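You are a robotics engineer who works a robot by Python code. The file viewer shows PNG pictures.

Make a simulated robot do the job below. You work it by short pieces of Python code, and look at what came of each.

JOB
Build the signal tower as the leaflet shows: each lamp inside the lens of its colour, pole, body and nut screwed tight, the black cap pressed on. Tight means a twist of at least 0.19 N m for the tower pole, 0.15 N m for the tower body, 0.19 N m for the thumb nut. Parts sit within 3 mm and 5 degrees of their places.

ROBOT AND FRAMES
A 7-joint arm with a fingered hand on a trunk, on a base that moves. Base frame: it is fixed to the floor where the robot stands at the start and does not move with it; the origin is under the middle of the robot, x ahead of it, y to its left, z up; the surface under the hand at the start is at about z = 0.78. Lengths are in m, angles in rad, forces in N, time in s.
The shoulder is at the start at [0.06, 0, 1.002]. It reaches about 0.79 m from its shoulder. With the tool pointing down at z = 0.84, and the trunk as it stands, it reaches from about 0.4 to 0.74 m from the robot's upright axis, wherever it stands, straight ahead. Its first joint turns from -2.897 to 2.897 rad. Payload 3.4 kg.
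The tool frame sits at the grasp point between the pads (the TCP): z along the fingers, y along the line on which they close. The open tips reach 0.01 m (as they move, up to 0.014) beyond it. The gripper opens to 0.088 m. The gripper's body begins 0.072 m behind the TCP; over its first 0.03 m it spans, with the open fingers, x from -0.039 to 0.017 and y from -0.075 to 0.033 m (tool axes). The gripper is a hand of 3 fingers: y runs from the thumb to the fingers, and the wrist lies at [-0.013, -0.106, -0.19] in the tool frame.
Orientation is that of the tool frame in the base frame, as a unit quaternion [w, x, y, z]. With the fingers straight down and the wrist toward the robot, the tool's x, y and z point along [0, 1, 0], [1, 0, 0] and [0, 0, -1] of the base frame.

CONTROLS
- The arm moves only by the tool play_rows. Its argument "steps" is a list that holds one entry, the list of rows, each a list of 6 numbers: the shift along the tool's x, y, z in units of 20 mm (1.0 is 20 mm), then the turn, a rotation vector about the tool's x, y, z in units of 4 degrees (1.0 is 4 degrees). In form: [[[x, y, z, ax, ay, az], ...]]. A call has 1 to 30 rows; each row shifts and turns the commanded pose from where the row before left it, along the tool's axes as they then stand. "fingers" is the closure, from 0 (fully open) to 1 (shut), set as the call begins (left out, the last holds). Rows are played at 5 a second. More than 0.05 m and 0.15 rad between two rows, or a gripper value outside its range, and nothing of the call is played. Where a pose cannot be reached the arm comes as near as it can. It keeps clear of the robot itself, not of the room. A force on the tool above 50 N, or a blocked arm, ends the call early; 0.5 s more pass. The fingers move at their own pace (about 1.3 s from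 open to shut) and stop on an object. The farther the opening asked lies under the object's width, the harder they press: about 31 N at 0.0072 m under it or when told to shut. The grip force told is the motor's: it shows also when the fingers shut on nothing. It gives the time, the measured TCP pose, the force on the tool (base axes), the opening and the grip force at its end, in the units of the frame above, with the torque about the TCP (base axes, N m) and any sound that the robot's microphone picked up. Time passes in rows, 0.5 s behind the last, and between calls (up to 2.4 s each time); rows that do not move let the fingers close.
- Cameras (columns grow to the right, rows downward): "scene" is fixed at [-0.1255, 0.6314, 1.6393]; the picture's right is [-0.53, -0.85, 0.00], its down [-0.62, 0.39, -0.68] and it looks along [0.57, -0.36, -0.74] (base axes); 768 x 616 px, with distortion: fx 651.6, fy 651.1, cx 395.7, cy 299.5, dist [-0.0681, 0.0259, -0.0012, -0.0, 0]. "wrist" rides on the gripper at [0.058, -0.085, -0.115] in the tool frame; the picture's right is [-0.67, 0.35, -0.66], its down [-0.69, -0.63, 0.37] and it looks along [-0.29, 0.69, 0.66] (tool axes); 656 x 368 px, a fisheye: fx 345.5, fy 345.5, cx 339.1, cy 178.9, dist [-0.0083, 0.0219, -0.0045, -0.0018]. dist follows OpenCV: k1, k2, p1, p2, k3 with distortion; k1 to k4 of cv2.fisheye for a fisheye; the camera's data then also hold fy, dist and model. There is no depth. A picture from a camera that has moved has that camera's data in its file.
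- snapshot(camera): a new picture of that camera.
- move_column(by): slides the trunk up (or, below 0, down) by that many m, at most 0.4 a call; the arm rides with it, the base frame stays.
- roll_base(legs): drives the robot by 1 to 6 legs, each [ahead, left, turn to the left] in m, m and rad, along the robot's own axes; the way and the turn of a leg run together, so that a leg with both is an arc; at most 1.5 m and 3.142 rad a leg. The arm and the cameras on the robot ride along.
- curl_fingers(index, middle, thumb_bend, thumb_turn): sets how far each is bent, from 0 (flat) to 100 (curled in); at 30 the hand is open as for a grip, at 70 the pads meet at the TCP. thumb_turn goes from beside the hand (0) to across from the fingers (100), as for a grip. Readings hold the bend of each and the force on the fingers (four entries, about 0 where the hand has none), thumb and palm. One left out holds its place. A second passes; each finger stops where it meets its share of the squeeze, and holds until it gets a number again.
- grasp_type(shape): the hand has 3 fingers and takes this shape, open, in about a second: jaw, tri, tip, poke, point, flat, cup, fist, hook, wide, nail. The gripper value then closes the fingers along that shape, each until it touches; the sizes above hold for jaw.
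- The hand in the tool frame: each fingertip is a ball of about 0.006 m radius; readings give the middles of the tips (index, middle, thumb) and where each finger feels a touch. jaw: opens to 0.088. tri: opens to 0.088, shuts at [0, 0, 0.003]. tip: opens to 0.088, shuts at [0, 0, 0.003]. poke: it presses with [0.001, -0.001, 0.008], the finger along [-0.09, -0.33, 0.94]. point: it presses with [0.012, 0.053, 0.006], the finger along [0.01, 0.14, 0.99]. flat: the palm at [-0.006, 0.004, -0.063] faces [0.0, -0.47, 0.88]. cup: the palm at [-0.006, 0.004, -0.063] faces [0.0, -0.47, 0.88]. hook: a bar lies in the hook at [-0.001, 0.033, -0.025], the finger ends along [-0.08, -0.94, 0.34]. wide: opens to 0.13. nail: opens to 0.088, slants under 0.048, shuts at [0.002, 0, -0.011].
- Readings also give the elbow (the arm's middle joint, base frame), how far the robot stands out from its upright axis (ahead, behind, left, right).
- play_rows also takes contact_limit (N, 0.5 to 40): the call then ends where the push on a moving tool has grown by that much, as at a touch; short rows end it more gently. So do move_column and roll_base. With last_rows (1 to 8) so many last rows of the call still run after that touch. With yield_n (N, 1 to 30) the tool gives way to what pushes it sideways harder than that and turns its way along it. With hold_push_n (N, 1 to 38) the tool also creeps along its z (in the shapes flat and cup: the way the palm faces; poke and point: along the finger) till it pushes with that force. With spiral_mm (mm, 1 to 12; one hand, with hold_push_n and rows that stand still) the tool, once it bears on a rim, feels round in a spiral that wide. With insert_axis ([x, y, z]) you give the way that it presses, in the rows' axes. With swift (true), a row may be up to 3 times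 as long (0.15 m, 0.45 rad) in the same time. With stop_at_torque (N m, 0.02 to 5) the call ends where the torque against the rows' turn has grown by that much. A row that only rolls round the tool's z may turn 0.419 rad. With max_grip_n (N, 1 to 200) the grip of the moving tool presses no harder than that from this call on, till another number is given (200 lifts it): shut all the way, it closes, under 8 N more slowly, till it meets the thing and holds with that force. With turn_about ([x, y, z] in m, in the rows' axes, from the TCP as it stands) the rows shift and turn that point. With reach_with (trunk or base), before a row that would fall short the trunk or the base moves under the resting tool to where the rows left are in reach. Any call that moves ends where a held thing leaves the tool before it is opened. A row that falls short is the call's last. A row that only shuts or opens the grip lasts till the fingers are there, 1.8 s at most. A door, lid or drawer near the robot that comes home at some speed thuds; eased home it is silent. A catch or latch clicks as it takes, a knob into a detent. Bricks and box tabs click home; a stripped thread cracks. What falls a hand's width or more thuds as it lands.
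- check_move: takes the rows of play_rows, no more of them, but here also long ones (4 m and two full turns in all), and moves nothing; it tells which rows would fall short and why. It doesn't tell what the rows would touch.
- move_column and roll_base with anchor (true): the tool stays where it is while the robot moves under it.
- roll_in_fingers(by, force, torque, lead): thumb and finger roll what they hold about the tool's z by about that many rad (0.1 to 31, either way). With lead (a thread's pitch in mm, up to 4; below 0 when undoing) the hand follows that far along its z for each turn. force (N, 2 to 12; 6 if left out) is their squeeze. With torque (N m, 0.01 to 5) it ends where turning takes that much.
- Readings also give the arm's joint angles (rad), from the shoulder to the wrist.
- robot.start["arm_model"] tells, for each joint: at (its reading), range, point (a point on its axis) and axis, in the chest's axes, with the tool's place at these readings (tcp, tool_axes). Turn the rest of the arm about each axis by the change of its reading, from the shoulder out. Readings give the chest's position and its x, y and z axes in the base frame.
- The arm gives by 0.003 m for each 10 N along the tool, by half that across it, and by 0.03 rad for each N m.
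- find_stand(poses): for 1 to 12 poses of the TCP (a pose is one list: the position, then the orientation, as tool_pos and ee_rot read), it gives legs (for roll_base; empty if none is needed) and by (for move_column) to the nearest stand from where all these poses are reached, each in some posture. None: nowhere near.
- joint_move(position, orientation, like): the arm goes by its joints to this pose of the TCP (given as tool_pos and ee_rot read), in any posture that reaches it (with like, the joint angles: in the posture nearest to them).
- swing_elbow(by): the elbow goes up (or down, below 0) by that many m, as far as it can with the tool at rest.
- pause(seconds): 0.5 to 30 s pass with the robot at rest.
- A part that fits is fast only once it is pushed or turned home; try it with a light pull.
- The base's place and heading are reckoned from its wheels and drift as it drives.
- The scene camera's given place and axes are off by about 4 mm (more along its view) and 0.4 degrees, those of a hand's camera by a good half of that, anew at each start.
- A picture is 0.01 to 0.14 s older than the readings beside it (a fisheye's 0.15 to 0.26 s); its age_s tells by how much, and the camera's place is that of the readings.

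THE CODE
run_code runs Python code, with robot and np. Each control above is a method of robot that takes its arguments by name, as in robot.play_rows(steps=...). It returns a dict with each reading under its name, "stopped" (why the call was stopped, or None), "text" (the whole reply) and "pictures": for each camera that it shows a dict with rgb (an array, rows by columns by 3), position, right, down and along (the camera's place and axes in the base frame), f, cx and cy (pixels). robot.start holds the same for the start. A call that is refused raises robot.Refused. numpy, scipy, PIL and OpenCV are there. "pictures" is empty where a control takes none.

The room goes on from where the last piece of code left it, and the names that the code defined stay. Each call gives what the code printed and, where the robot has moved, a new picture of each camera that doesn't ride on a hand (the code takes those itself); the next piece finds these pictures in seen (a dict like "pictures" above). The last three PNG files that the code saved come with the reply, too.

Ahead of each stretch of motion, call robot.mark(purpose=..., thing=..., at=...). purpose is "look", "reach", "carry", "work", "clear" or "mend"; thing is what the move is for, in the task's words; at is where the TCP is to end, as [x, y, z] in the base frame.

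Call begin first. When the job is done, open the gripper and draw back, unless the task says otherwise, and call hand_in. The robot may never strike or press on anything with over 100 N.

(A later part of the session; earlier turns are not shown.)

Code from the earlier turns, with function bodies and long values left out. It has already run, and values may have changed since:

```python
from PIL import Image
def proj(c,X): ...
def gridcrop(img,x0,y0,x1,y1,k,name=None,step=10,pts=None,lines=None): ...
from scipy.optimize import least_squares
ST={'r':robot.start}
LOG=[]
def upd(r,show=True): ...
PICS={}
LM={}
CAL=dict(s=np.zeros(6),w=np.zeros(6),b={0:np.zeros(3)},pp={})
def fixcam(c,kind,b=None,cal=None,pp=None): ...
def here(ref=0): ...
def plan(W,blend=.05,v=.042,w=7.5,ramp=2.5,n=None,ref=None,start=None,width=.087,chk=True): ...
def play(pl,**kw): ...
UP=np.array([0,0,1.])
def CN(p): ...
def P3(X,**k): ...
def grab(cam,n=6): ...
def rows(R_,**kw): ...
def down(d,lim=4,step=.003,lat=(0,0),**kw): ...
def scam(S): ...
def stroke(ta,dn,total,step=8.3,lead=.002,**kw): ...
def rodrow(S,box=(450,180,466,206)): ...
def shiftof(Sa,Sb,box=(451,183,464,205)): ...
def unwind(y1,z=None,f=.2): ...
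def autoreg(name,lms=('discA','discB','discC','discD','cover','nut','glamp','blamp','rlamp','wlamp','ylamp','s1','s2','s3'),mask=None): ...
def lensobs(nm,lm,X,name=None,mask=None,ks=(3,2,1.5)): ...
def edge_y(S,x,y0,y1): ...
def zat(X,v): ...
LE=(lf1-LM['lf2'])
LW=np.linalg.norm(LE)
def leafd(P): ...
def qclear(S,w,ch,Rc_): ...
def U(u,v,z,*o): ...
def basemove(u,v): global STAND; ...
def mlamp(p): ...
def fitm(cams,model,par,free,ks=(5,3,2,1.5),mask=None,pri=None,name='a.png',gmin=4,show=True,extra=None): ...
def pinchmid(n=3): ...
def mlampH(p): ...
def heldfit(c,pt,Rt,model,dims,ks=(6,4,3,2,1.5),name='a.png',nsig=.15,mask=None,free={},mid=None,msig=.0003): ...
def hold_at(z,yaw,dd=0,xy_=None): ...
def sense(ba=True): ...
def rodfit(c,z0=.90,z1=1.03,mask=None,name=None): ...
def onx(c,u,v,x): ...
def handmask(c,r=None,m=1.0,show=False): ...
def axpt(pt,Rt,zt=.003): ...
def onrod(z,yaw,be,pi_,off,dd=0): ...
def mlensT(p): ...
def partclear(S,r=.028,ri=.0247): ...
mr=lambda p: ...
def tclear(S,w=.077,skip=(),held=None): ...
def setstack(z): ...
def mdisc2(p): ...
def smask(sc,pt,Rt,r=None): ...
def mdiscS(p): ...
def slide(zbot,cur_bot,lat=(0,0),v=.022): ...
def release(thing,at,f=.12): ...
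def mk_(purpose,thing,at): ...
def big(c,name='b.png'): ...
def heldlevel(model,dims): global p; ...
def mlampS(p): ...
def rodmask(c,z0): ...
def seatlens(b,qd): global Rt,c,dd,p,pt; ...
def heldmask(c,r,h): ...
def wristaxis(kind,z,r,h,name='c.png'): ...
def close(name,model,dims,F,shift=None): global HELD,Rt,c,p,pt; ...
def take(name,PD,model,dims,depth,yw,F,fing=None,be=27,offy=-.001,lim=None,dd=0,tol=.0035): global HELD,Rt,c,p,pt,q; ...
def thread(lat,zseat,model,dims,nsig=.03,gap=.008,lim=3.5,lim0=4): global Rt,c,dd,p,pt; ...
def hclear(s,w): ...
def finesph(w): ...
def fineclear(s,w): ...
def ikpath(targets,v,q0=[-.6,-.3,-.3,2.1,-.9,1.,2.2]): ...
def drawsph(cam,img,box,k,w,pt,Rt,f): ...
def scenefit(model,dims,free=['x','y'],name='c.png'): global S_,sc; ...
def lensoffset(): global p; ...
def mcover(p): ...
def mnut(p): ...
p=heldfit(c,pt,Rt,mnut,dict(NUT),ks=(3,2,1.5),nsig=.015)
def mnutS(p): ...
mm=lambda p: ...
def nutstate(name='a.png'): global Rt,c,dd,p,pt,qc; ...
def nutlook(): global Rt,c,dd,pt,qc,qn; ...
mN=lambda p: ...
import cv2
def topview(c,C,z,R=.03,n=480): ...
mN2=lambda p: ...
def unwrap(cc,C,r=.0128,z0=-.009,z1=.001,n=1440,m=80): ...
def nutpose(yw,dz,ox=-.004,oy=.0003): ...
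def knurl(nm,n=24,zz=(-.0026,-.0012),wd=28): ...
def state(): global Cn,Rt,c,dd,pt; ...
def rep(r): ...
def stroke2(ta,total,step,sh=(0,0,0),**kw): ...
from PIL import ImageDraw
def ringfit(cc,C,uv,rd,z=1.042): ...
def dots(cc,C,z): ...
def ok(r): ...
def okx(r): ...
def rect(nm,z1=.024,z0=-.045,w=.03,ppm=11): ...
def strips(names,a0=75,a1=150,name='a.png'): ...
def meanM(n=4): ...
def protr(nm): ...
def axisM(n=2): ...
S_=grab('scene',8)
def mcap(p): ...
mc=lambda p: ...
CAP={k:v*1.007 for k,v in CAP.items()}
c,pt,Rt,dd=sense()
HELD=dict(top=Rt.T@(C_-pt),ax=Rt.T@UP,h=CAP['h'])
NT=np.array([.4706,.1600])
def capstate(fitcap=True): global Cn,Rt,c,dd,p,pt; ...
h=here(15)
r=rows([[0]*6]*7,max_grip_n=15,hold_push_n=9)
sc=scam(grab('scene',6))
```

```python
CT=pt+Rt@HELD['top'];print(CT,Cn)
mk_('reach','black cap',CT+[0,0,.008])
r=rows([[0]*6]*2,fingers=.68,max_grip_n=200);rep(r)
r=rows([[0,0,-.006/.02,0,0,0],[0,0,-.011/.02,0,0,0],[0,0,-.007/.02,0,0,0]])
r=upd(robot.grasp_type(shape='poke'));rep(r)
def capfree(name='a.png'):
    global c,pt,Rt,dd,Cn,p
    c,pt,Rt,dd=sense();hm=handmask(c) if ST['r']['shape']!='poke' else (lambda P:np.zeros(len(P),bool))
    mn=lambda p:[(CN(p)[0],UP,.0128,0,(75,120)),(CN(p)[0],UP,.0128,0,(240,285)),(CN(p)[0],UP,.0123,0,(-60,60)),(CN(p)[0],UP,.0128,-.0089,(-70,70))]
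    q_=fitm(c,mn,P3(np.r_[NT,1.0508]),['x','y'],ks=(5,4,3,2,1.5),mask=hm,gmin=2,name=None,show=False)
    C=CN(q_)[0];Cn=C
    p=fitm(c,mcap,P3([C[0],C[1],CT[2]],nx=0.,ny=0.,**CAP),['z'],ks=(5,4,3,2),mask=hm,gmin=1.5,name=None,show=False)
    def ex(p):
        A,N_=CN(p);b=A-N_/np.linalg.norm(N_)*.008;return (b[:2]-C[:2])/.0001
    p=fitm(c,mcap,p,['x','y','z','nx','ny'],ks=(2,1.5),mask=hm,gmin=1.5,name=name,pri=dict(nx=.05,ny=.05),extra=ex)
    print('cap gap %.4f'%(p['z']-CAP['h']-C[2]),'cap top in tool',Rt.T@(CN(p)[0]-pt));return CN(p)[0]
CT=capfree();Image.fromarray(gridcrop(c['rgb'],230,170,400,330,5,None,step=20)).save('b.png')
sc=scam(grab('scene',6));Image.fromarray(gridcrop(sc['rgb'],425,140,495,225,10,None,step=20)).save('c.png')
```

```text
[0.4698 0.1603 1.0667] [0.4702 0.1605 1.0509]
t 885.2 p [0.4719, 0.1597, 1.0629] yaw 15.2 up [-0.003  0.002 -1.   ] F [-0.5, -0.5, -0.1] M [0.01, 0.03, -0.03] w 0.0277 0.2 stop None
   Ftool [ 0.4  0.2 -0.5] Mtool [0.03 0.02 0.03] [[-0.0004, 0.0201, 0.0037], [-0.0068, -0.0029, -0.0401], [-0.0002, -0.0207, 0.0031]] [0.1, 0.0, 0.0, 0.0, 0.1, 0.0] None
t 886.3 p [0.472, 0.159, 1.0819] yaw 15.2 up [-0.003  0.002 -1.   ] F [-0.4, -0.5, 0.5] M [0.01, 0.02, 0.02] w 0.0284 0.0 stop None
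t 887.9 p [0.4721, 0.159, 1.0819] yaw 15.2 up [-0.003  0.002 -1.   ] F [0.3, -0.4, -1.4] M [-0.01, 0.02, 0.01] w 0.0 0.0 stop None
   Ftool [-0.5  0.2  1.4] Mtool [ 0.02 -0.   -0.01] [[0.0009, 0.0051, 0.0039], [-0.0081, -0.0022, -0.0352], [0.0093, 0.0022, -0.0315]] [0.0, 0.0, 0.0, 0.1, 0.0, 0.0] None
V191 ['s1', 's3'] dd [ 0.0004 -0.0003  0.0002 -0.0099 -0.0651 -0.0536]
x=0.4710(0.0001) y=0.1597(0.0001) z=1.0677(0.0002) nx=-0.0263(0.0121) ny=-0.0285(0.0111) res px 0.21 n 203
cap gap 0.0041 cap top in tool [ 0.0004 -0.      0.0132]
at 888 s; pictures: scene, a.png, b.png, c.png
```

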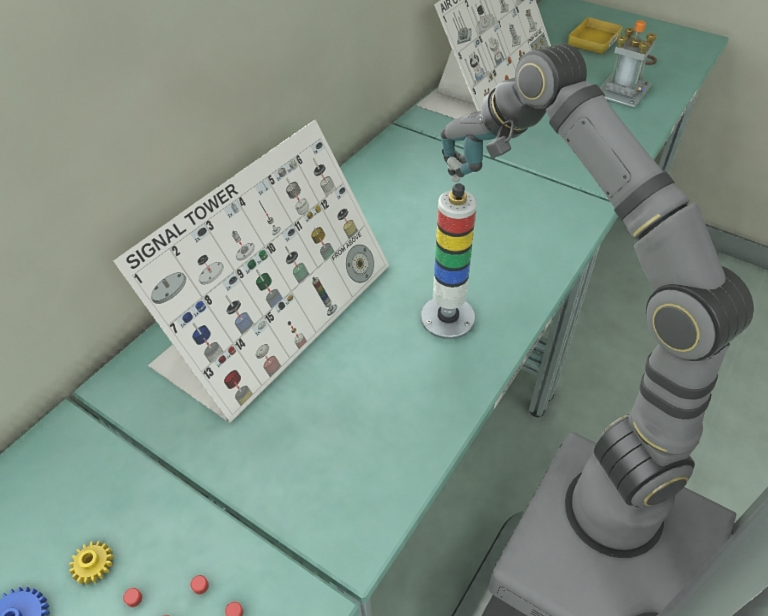

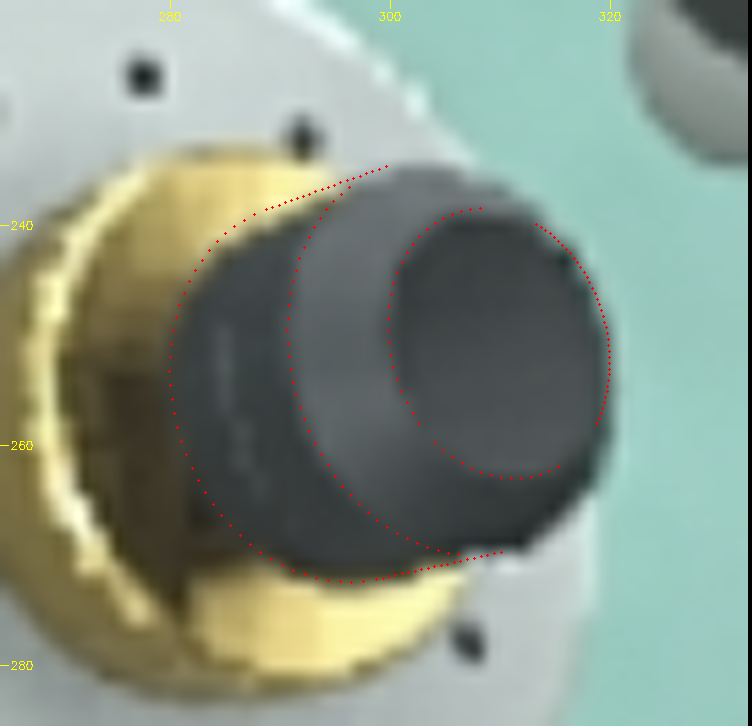

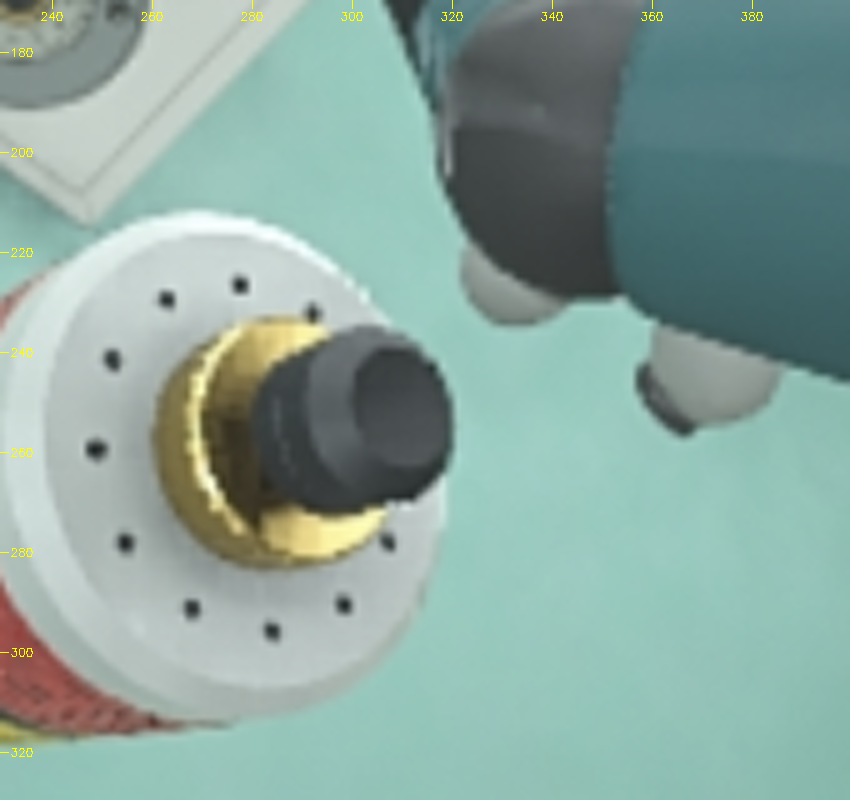

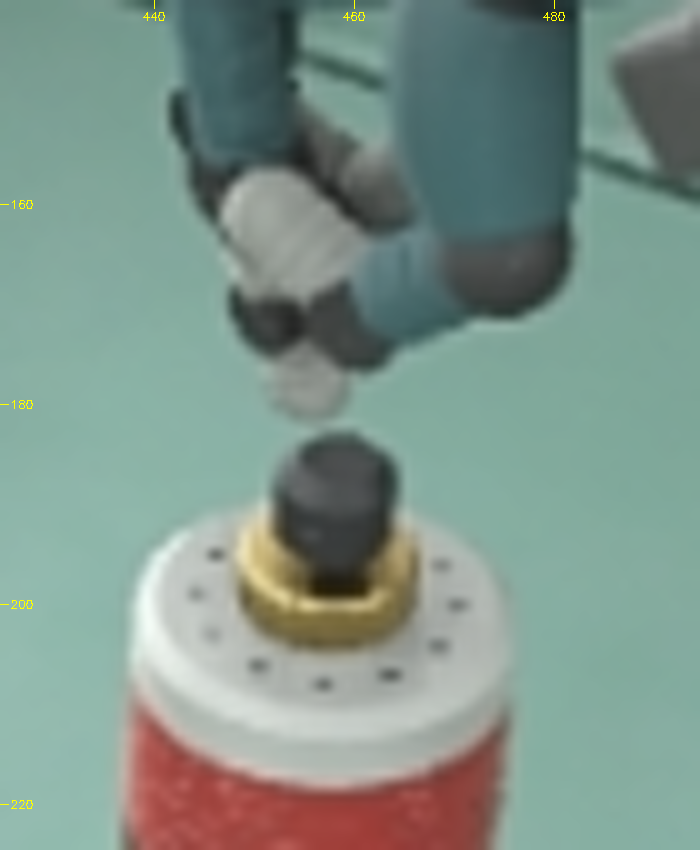

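```python
mk_('work','black cap',CT+[0,0,.006])
r=rows([[-.0004/.02,-.003/.02,0,0,0,0],[-.0002/.02,-.0015/.02,.0005/.02,0,0,0]]+[[0,0,.0012/.02,0,0,0]]*5,contact_limit=4);rep(r)
c,pt,Rt,dd=sense();print('cap top in tool',Rt.T@(CT-pt))
```

```text
t 889.7 p [0.4655, 0.1582, 1.0769] yaw 15.2 up [-0.002  0.004 -1.   ] F [-0.3, -0.9, 2.1] M [0.03, -0.02, 0.01] w 0.0 0.0 stop None
   Ftool [-0.8 -0.5 -2.1] Mtool [-0.03  0.02 -0.01] [[0.0022, 0.0005, 0.0025], [-0.008, -0.003, -0.0391], [0.0051, -0.0024, -0.0341]] [2.2, 0.1, 0.0, 0.1, 0.0, 0.0] [[0.0038, 0.0032, 0.0091], None, None]
V192 ['s1', 's3'] dd [ 0.      0.0001 -0.      0.0045  0.0137 -0.0096]
cap top in tool [0.0002 0.0052 0.0082]
at 890 s; pictures: scene
```

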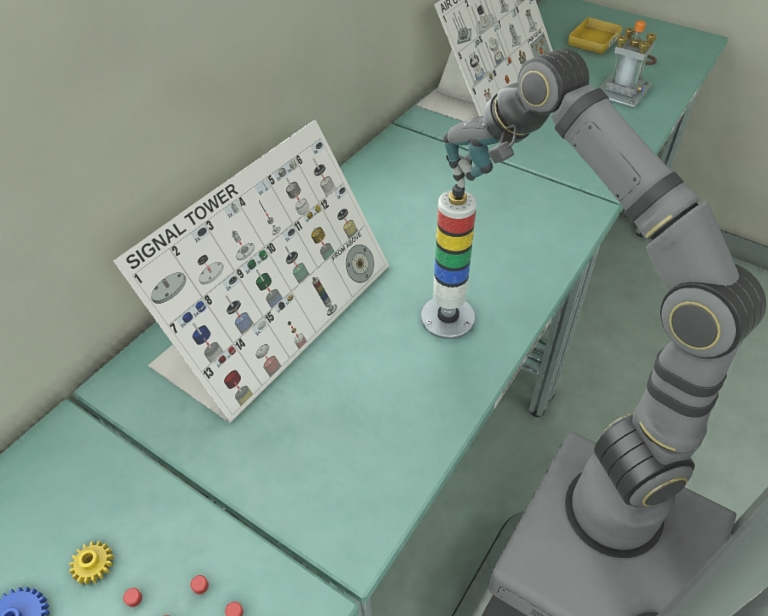

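```python
r=rows([[-.0012/.02,.001/.02,-.0012/.02,0,0,0],[-.0013/.02,.001/.02,.0004/.02,0,0,0],[0,0,.001/.02,0,0,0]]);rep(r)
r=rows([[0]*6]*10,hold_push_n=18,insert_axis=[0,0,1]);rep(r);print(r['text'])
c,pt,Rt,dd=sense()
Image.fromarray(gridcrop(c['rgb'],260,190,380,310,7,None,step=20)).save('b.png')
sc=scam(grab('scene',6));Image.fromarray(gridcrop(sc['rgb'],425,140,495,225,10,None,step=20)).save('c.png')
```

```text
t 891.0 p [0.4704, 0.1557, 1.0759] yaw 15.2 up [-0.002  0.004 -1.   ] F [1.0, 1.3, 2.8] M [-0.02, -0.02, -0.06] w 0.0 0.1 stop None
   Ftool [ 1.   1.3 -2.8] Mtool [-0.01 -0.02  0.06] [[0.0025, -0.0013, 0.0026], [-0.008, -0.003, -0.0391], [0.0055, -0.0012, -0.0349]] [3.3, 0.0, 0.0, 0.0, 0.0, 0.1] [[0.0043, 0.0015, 0.0091], None, None]
t 893.2 p [0.4675, 0.1556, 1.0738] yaw 15.1 up [ 0.    0.01 -1.  ] F [-0.5, 0.2, 16.8] M [0.06, -0.01, 0.0] w 0.0 0.0 stop None
   Ftool [  0.1   1.  -15. ] Mtool [-0.03  0.06  0.  ] [[0.0025, -0.0013, 0.0026], [-0.008, -0.003, -0.0391], [0.0052, -0.0036, -0.0347]] [17.5, 0.0, 0.0, 0.1, 0.0, 0.0] [[0.004, 0.0021, 0.0081], None, None]
time_s: 893.2
tool_pos: [0.4675, 0.1556, 1.0738]
ee_rot: [0.003, 0.608, 0.794, 0.004]
contact_force: [-0.5, 0.2, 16.8]
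mean force: [0.75, 0.33, 14.97]
moment: [0.06, -0.01, 0.0]
grip_width: 0.0
grip_force: 0.0
shape: poke
bend: [71.0, 93.0, 100.0, 100.0]
finger forces: [17.5, 0.0, 0.0, 0.1, 0.0, 0.0]
fingertips: [[0.0025, -0.0013, 0.0026], [-0.008, -0.003, -0.0391], [0.0052, -0.0036, -0.0347]]
touch: [[0.004, 0.0021, 0.0081], -, -]
joint angles: [-0.895, -0.155, -1.166, 1.241, -0.054, 1.311, -0.152]
elbow: [0.0962, 0.0929, 1.1147]
joints allow a turn about the tool's z of: [1.571, -1.047]
trunk travel left (down, up): [-0.328, 0.262]
robot x, y, heading: [0.0189, 0.1, 0.431]
stands out: [0.469, 0.27, 0.277, 0.278]
chest position: [0.015, 0.0998, 0.8539]
chest axes: [[0.9082, 0.4185, 0.0017], [-0.4185, 0.9082, -0.0007], [-0.0018, -0.0001, 1.0]]
heard: snap
V193 ['s1', 's3'] dd [ 0.0001  0.      0.      0.0019  0.0019 -0.0175]
at 893 s; pictures: scene, b.png, c.png
```

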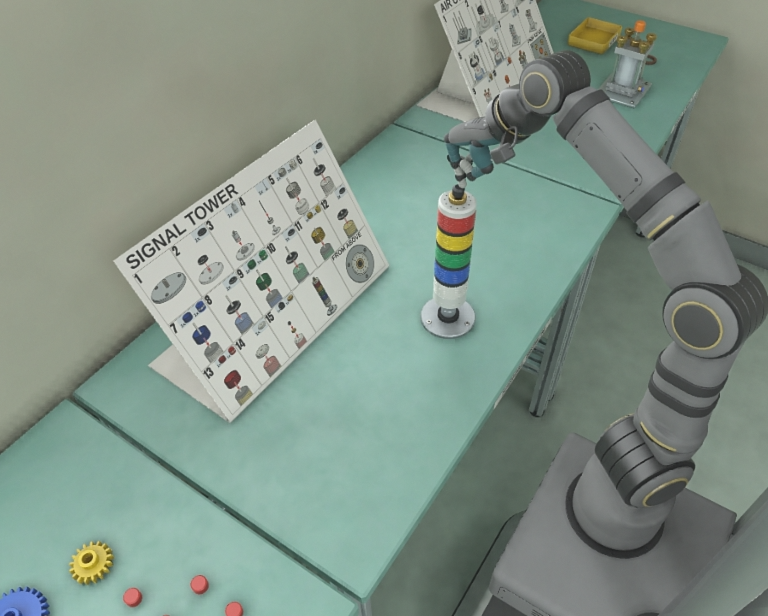

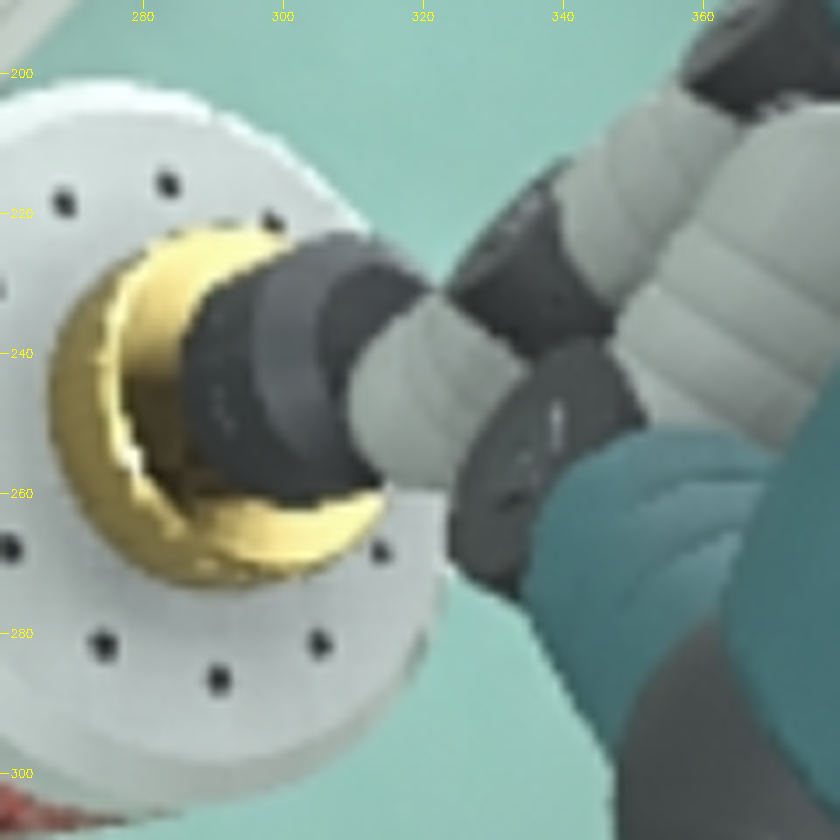

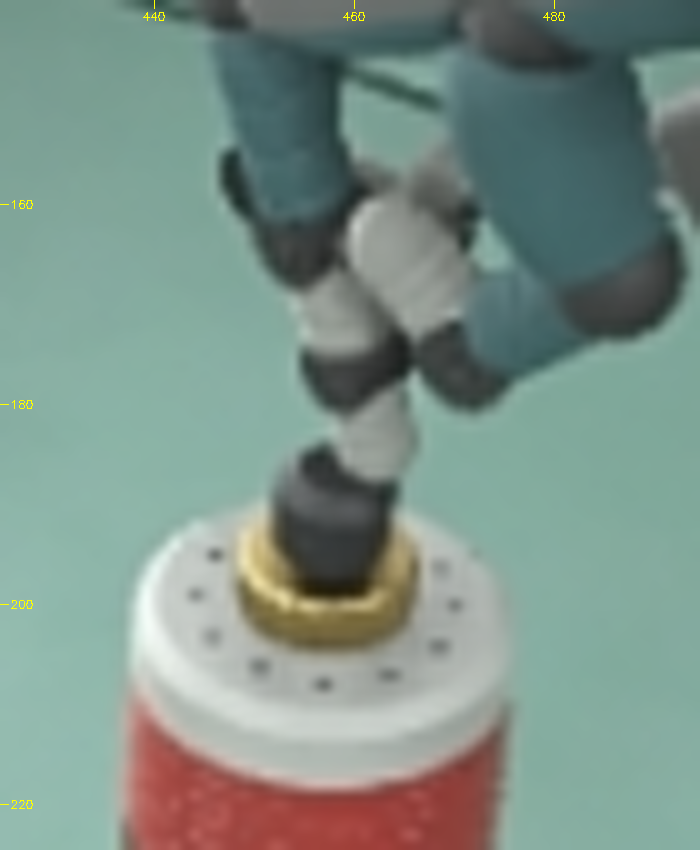

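```python
print([(r_['time_s'],l) for r_ in LOG for l in r_.get('text','').split('\n') if 'heard' in l])
def capgap(mask,name='a.png',z0=1.066):
    mn=lambda p:[(CN(p)[0],UP,.0128,0,(75,120)),(CN(p)[0],UP,.0128,0,(240,285)),(CN(p)[0],UP,.0123,0,(-60,60)),(CN(p)[0],UP,.0128,-.0089,(-70,70))]
    q_=fitm(c,mn,P3(np.r_[NT,1.0508]),['x','y'],ks=(5,4,3,2,1.5),mask=mask,gmin=2,name=None,show=False);C=CN(q_)[0]
    p=fitm(c,mcap,P3([C[0],C[1],z0],**CAP),['z'],ks=(4,3,2),mask=mask,gmin=1.5,name=None,show=False)
    p=fitm(c,mcap,p,['x','y','z'],ks=(2,1.5),mask=mask,gmin=1.5,name=name,pri=dict(x=.0001,y=.0001))
    print('cap gap %.4f'%(p['z']-CAP['h']-C[2]),'cap top in tool',Rt.T@(CN(p)[0]-pt));return CN(p)[0]
CT2=capgap(lambda P:(P[:,0]>308)&(P[:,1]>229))
```

```text
[(893.2, 'heard: snap')]
x=0.4713(0.0001) y=0.1597(0.0001) z=1.0654(0.0002) res px 0.25 n 128
cap gap 0.0018 cap top in tool [0.0029 0.004  0.009 ]
at 893 s; pictures: a.png
```

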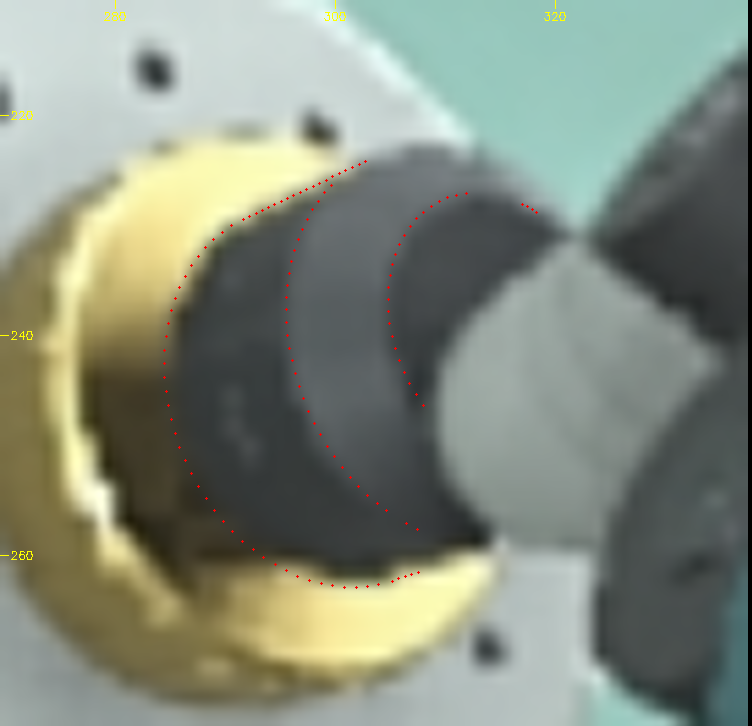

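```python
r=rows([[0]*6]*7,hold_push_n=28,insert_axis=[0,0,1]);rep(r);print([l for l in r['text'].split('\n') if 'heard' in l])
c,pt,Rt,dd=sense()
CT2=capgap(lambda P:(P[:,0]>308)&(P[:,1]>229))
```

```text
t 894.9 p [0.4671, 0.1555, 1.0743] yaw 15.2 up [ 0.001  0.017 -1.   ] F [-0.1, 0.0, 28.5] M [0.13, -0.04, 0.01] w 0.0 0.0 stop None
   Ftool [ -0.1   1.4 -26.7] Mtool [-0.07  0.12 -0.01] [[0.0016, -0.0003, 0.0017], [-0.008, -0.003, -0.0391], [0.0052, -0.002, -0.0344]] [28.2, 0.1, 0.1, 0.1, 0.1, 0.0] [[0.0036, 0.0022, 0.0082], None, None]
[]
V194 ['s1', 's3'] dd [-0.     -0.0003  0.     -0.0068 -0.0341  0.0136]
x=0.4703(0.0001) y=0.1596(0.0001) z=1.0650(0.0002) res px 0.24 n 128
cap gap 0.0014 cap top in tool [0.003  0.0035 0.0091]
at 895 s; pictures: scene, a.png
```

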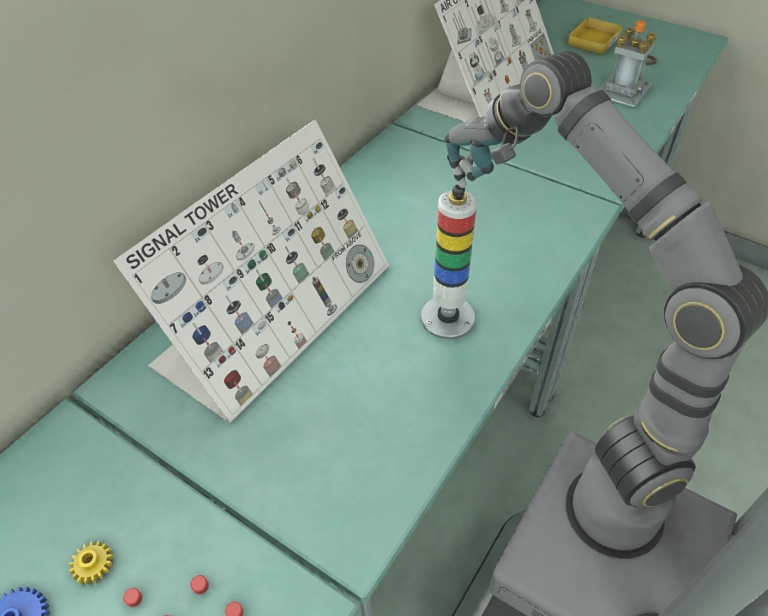

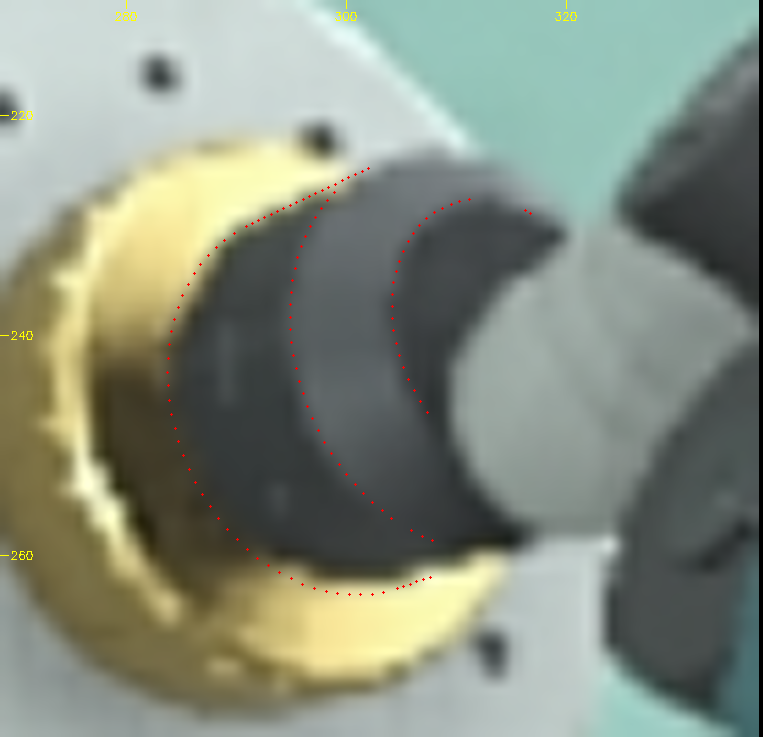

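```python
mk_('reach','black cap',CT2-[0,0,.004])
r=rows([[0,0,-.006/.02,0,0,0],[.001/.02,.001/.02,-.009/.02,0,0,0],[.002/.02,.002/.02,-.006/.02,0,0,0]]);rep(r)
r=upd(robot.grasp_type(shape='tip'));rep(r)
r=upd(robot.pause(seconds=.5))
c,pt,Rt,dd=sense();CT2=capgap(handmask(c),z0=1.0652);GAP0=CT2.copy()
sc=scam(grab('scene',6));Image.fromarray(gridcrop(sc['rgb'],430,165,490,225,12,None,step=20)).save('c.png')
```

```text
t 896.4 p [0.4719, 0.1588, 1.0844] yaw 15.2 up [-0.001 -0.002 -1.   ] F [-0.3, 0.8, 0.1] M [0.03, -0.04, 0.02] w 0.0 0.0 stop None
   Ftool [ 0.9 -0.1 -0.1] Mtool [-0.05  0.02 -0.02] [[0.0023, -0.0009, 0.0018], [-0.008, -0.003, -0.0391], [0.0052, -0.0021, -0.0348]] [0.1, 0.0, 0.0, 0.0, 0.0, 0.0] None
t 897.3 p [0.472, 0.1587, 1.0843] yaw 15.2 up [-0.001 -0.002 -1.   ] F [-0.2, 0.7, -0.3] M [-0.01, -0.01, -0.02] w 0.0794 0.0 stop None
   Ftool [ 0.7 -0.   0.3] Mtool [-0.01 -0.01  0.02] [[0.0001, 0.0452, 0.0035], [-0.008, -0.003, -0.0391], [-0.0006, -0.0475, 0.0021]] [0.1, 0.1, 0.0, 0.1, 0.0, 0.0] None
t 898.0 p [0.472, 0.1586, 1.0842] yaw 15.2 up [-0.001 -0.002 -1.   ] F [0.6, 0.2, 0.3] M [0.0, 0.0, -0.04] w 0.0845 0.1 stop None
V195 ['s1', 's3'] dd [-0.      0.     -0.     -0.001   0.0057 -0.0007]
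x=0.4711(0.0001) y=0.1598(0.0001) z=1.0664(0.0002) res px 0.15 n 201
cap gap 0.0028 cap top in tool [ 0.0012 -0.0006  0.0176]
at 898 s; pictures: scene, a.png, c.png
```

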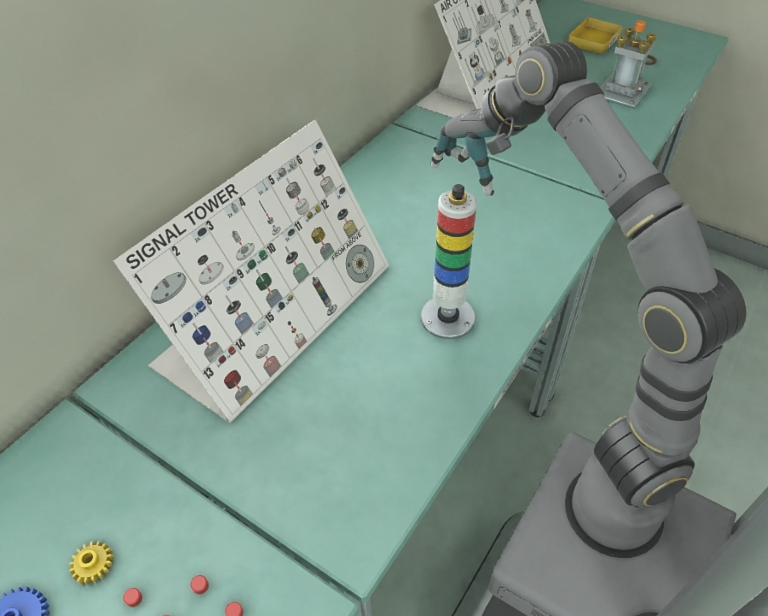

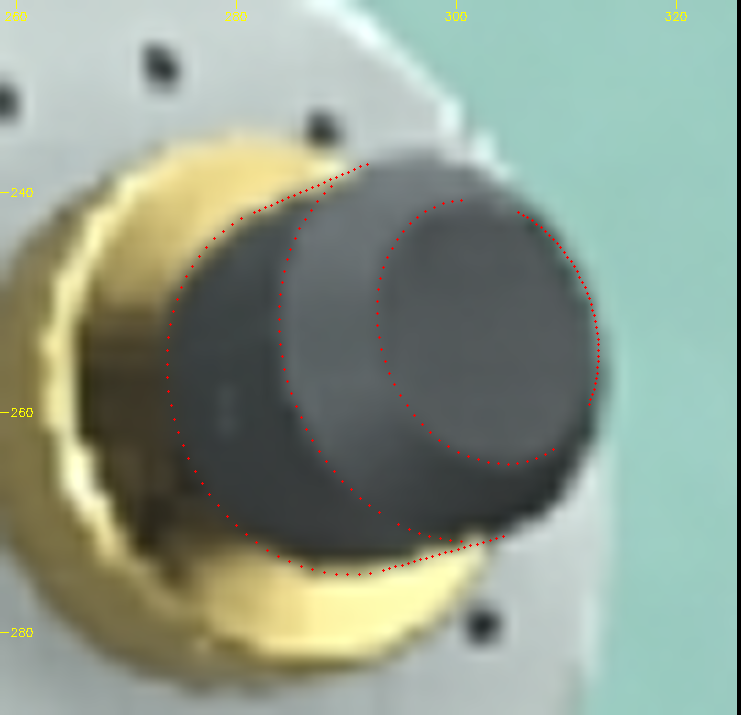

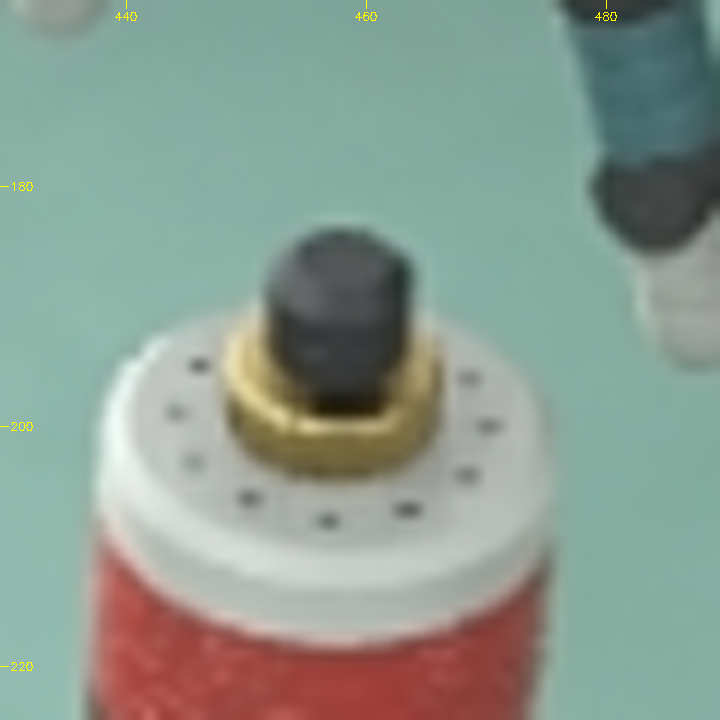

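```python
o_=LM['lf2'];e1=LE/LW;e2=LM['TR']-o_;hh=np.linalg.norm(e2);e2=e2/hh;nl=np.cross(e1,e2)
scw=fixcam(S_,'s')
def hit(cam,uv):
    s=least_squares(lambda x:proj(cam,np.array([o_+x[0]*e1+x[1]*e2]))[0]-uv,[.1,.05]);return s.x
ab=hit(scw,np.array([315.,279.]));ab2=hit(scw,np.array([330.,312.]));print(ab,ab2,LW,hh)
X_=o_+ab[0]*e1+ab[1]*e2;cand=[]
for n,(cc,st) in PICS.items():
    if st is None:continue
    cw=fixcam(cc,'w',b=CAL['b'].get(st,np.zeros(3)),pp=CAL['pp'].get(n))
    if (X_-cw['position'])@cw['along']<.02:continue
    uv=proj(cw,np.array([X_,X_+e2*.001,X_+e1*.001]))
    if 20<uv[0,0]<636 and 20<uv[0,1]<348:cand.append((np.linalg.norm(uv[1]-uv[0]),np.linalg.norm(uv[2]-uv[0]),n,cw))
cand.sort(key=lambda t:-t[0]);print([(round(a,2),round(b,2),n) for a,b,n,_ in cand[:30]])
def rl(cw,a0,a1,b0,b1,k=12):
    A_,B_=np.meshgrid(np.arange(a0,a1,.001/k),np.arange(b1,b0,-.001/k));P=o_+A_.ravel()[:,None]*e1+B_.ravel()[:,None]*e2
    uv=proj(cw,P).reshape(*A_.shape,2).astype(np.float32);return cv2.remap(np.ascontiguousarray(cw['rgb']),uv[...,0],uv[...,1],cv2.INTER_CUBIC)
ims=[]
for a,b,n,cw in cand[:16]:
    im=Image.fromarray(rl(cw,ab[0]-.016,ab[0]+.016,ab[1]-.018,ab[1]+.010,10));ImageDraw.Draw(im).text((2,2),n,fill=(255,0,0));ims.append(np.array(im))
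while len(ims)<16:ims.append(ims[0]*0)
Image.fromarray(np.vstack([np.hstack([i[:, ::(-1 if False else 1)] for i in ims[j:j+4]]) for j in(0,4,8,12)])).save('a.png')
```

```text
[0.1575 0.0816] [0.1642 0.016 ] 0.4192232970774087 0.30125610743486586
[(np.float64(2.05), np.float64(1.63), 'V72'), (np.float64(2.04), np.float64(1.63), 'V71'), (np.float64(1.86), np.float64(1.56), 'V70'), (np.float64(1.56), np.float64(1.46), 'V60'), (np.float64(1.27), np.float64(1.2), 'V64'), (np.float64(1.22), np.float64(1.16), 'V63'), (np.float64(1.17), np.float64(1.11), 'V47'), (np.float64(1.16), np.float64(1.1), 'V59'), (np.float64(1.16), np.float64(1.09), 'V53'), (np.float64(1.14), np.float64(1.08), 'V46'), (np.float64(1.12), np.float64(1.06), 'V69'), (np.float64(1.12), np.float64(1.07), 'V79'), (np.float64(1.09), np.float64(0.92), 'W21'), (np.float64(1.09), np.float64(0.92), 'W20'), (np.float64(1.07), np.float64(1.03), 'V78'), (np.float64(1.05), np.float64(1.0), 'V74'), (np.float64(1.05), np.float64(0.91), 'Wb33'), (np.float64(1.05), np.float64(0.91), 'Wb31'), (np.float64(1.05), np.float64(0.91), 'Wb34'), (np.float64(1.04), np.float64(1.02), 'V99'), (np.float64(1.04), np.float64(0.91), 'Wb30'), (np.float64(1.04), np.float64(0.91), 'W28'), (np.float64(1.04), np.float64(0.91), 'W26'), (np.float64(1.04), np.float64(0.9), 'Wb32'), (np.float64(1.03), np.float64(0.97), 'V42'), (np.float64(1.02), np.float64(0.97), 'V41'), (np.float64(1.01), np.float64(0.97), 'V85'), (np.float64(1.0), np.float64(0.86), 'W25'), (np.float64(1.0), np.float64(0.98), 'W16'), (np.float64(1.0), np.float64(0.98), 'W14')]
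at 898 s; pictures: a.png
```

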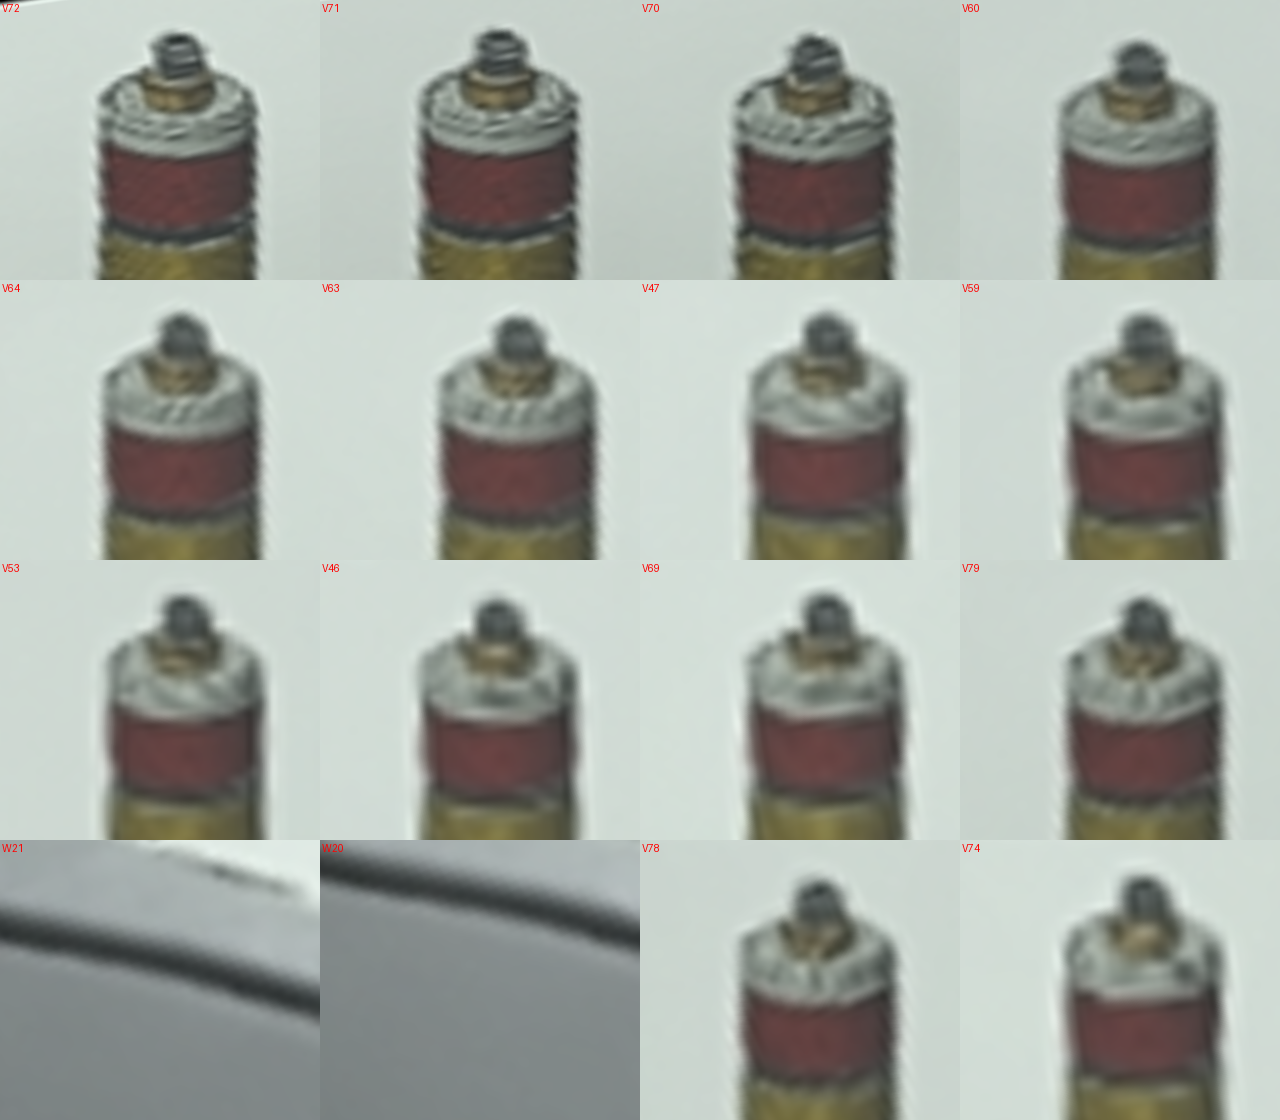

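```python
c,pt,Rt,dd=sense()
print(pt,Rt)
print(CT2)
try:
    print(capgap(handmask(c),z0=1.0664))
except Exception as e:
    print('err',e)
from PIL import Image
Image.fromarray(c['rgb'].astype(np.uint8)).resize((1312,736)).save('w.png')
```

```text
V196 ['s1', 's3'] dd [-0.      0.     -0.     -0.001   0.0057 -0.0006]
[0.4721 0.1589 1.084 ] [[-0.2626  0.9649 -0.0005]
 [ 0.9649  0.2626 -0.001 ]
 [-0.0008 -0.0007 -1.    ]]
[0.4711 0.1598 1.0664]
x=0.4711(0.0001) y=0.1599(0.0001) z=1.0664(0.0002) res px 0.15 n 201
cap gap 0.0028 cap top in tool [ 0.0012 -0.0006  0.0176]
[0.4711 0.1599 1.0664]
at 898 s; pictures: a.png, w.png
```

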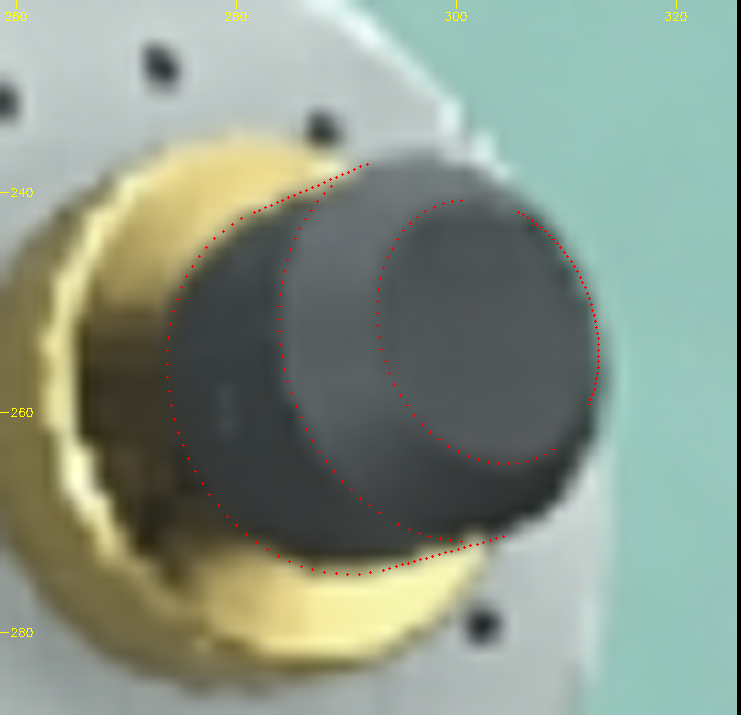

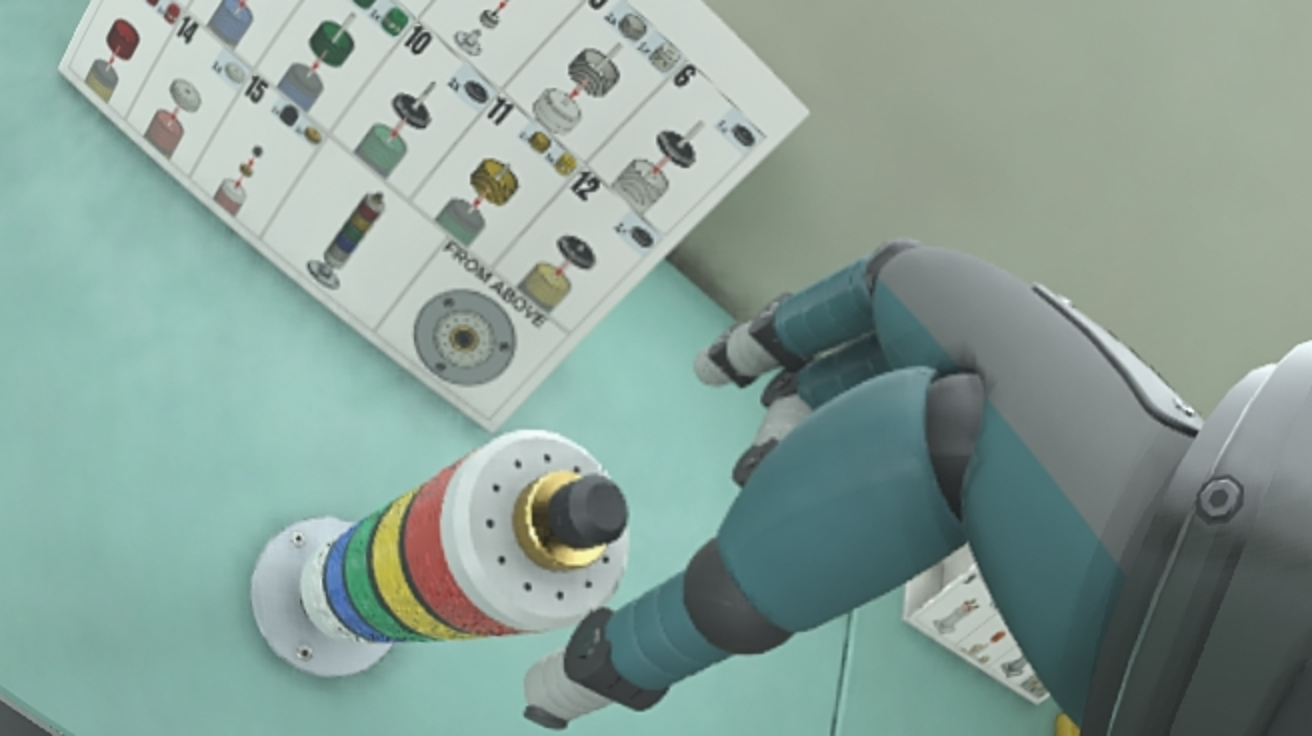

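```python
print(CAP)
h=here(15);tgt=h.copy()
d=Rt@np.array([.0012,-.0006,.0214]);tgt[:3]+=d
mk_('reach','black cap',tgt)
r=play(plan([tgt],v=.004,ramp=1.5,chk=False),fingers=.68,contact_limit=4);rep(r)
c,pt,Rt,dd=sense()
print(Rt.T@(np.array([.4711,.1599,1.0664])-pt))
Image.fromarray(c['rgb'].astype(np.uint8)).resize((1312,736)).save('w.png')
```

```text
{'r': 0.008883713977624256, 'h': 0.01278183162274869, 'rs': 0.005974520806846243, 'hs': 0.003290331494306515}
t 900.1 p [0.4708, 0.1611, 1.0633] yaw 15.2 up [-0.001 -0.002 -1.   ] F [-0.4, 0.0, -0.5] M [0.02, 0.02, 0.0] w 0.0272 0.1 stop None
  err [-0.0003  0.0012  0.0007 -0.0179 -0.0279  0.0497]
   Ftool [ 0.1 -0.4  0.5] Mtool [ 0.01  0.02 -0.  ] [[0.0004, 0.0198, 0.0027], [-0.0069, -0.0027, -0.0395], [0.0001, -0.0209, 0.0036]] [0.0, 0.0, 0.0, 0.0, 0.1, 0.0] None
V197 ['s1', 's3'] dd [-0.      0.0002 -0.      0.0059  0.0269 -0.0048]
[-0.001 -0.    -0.003]
at 900 s; pictures: scene, w.png
```

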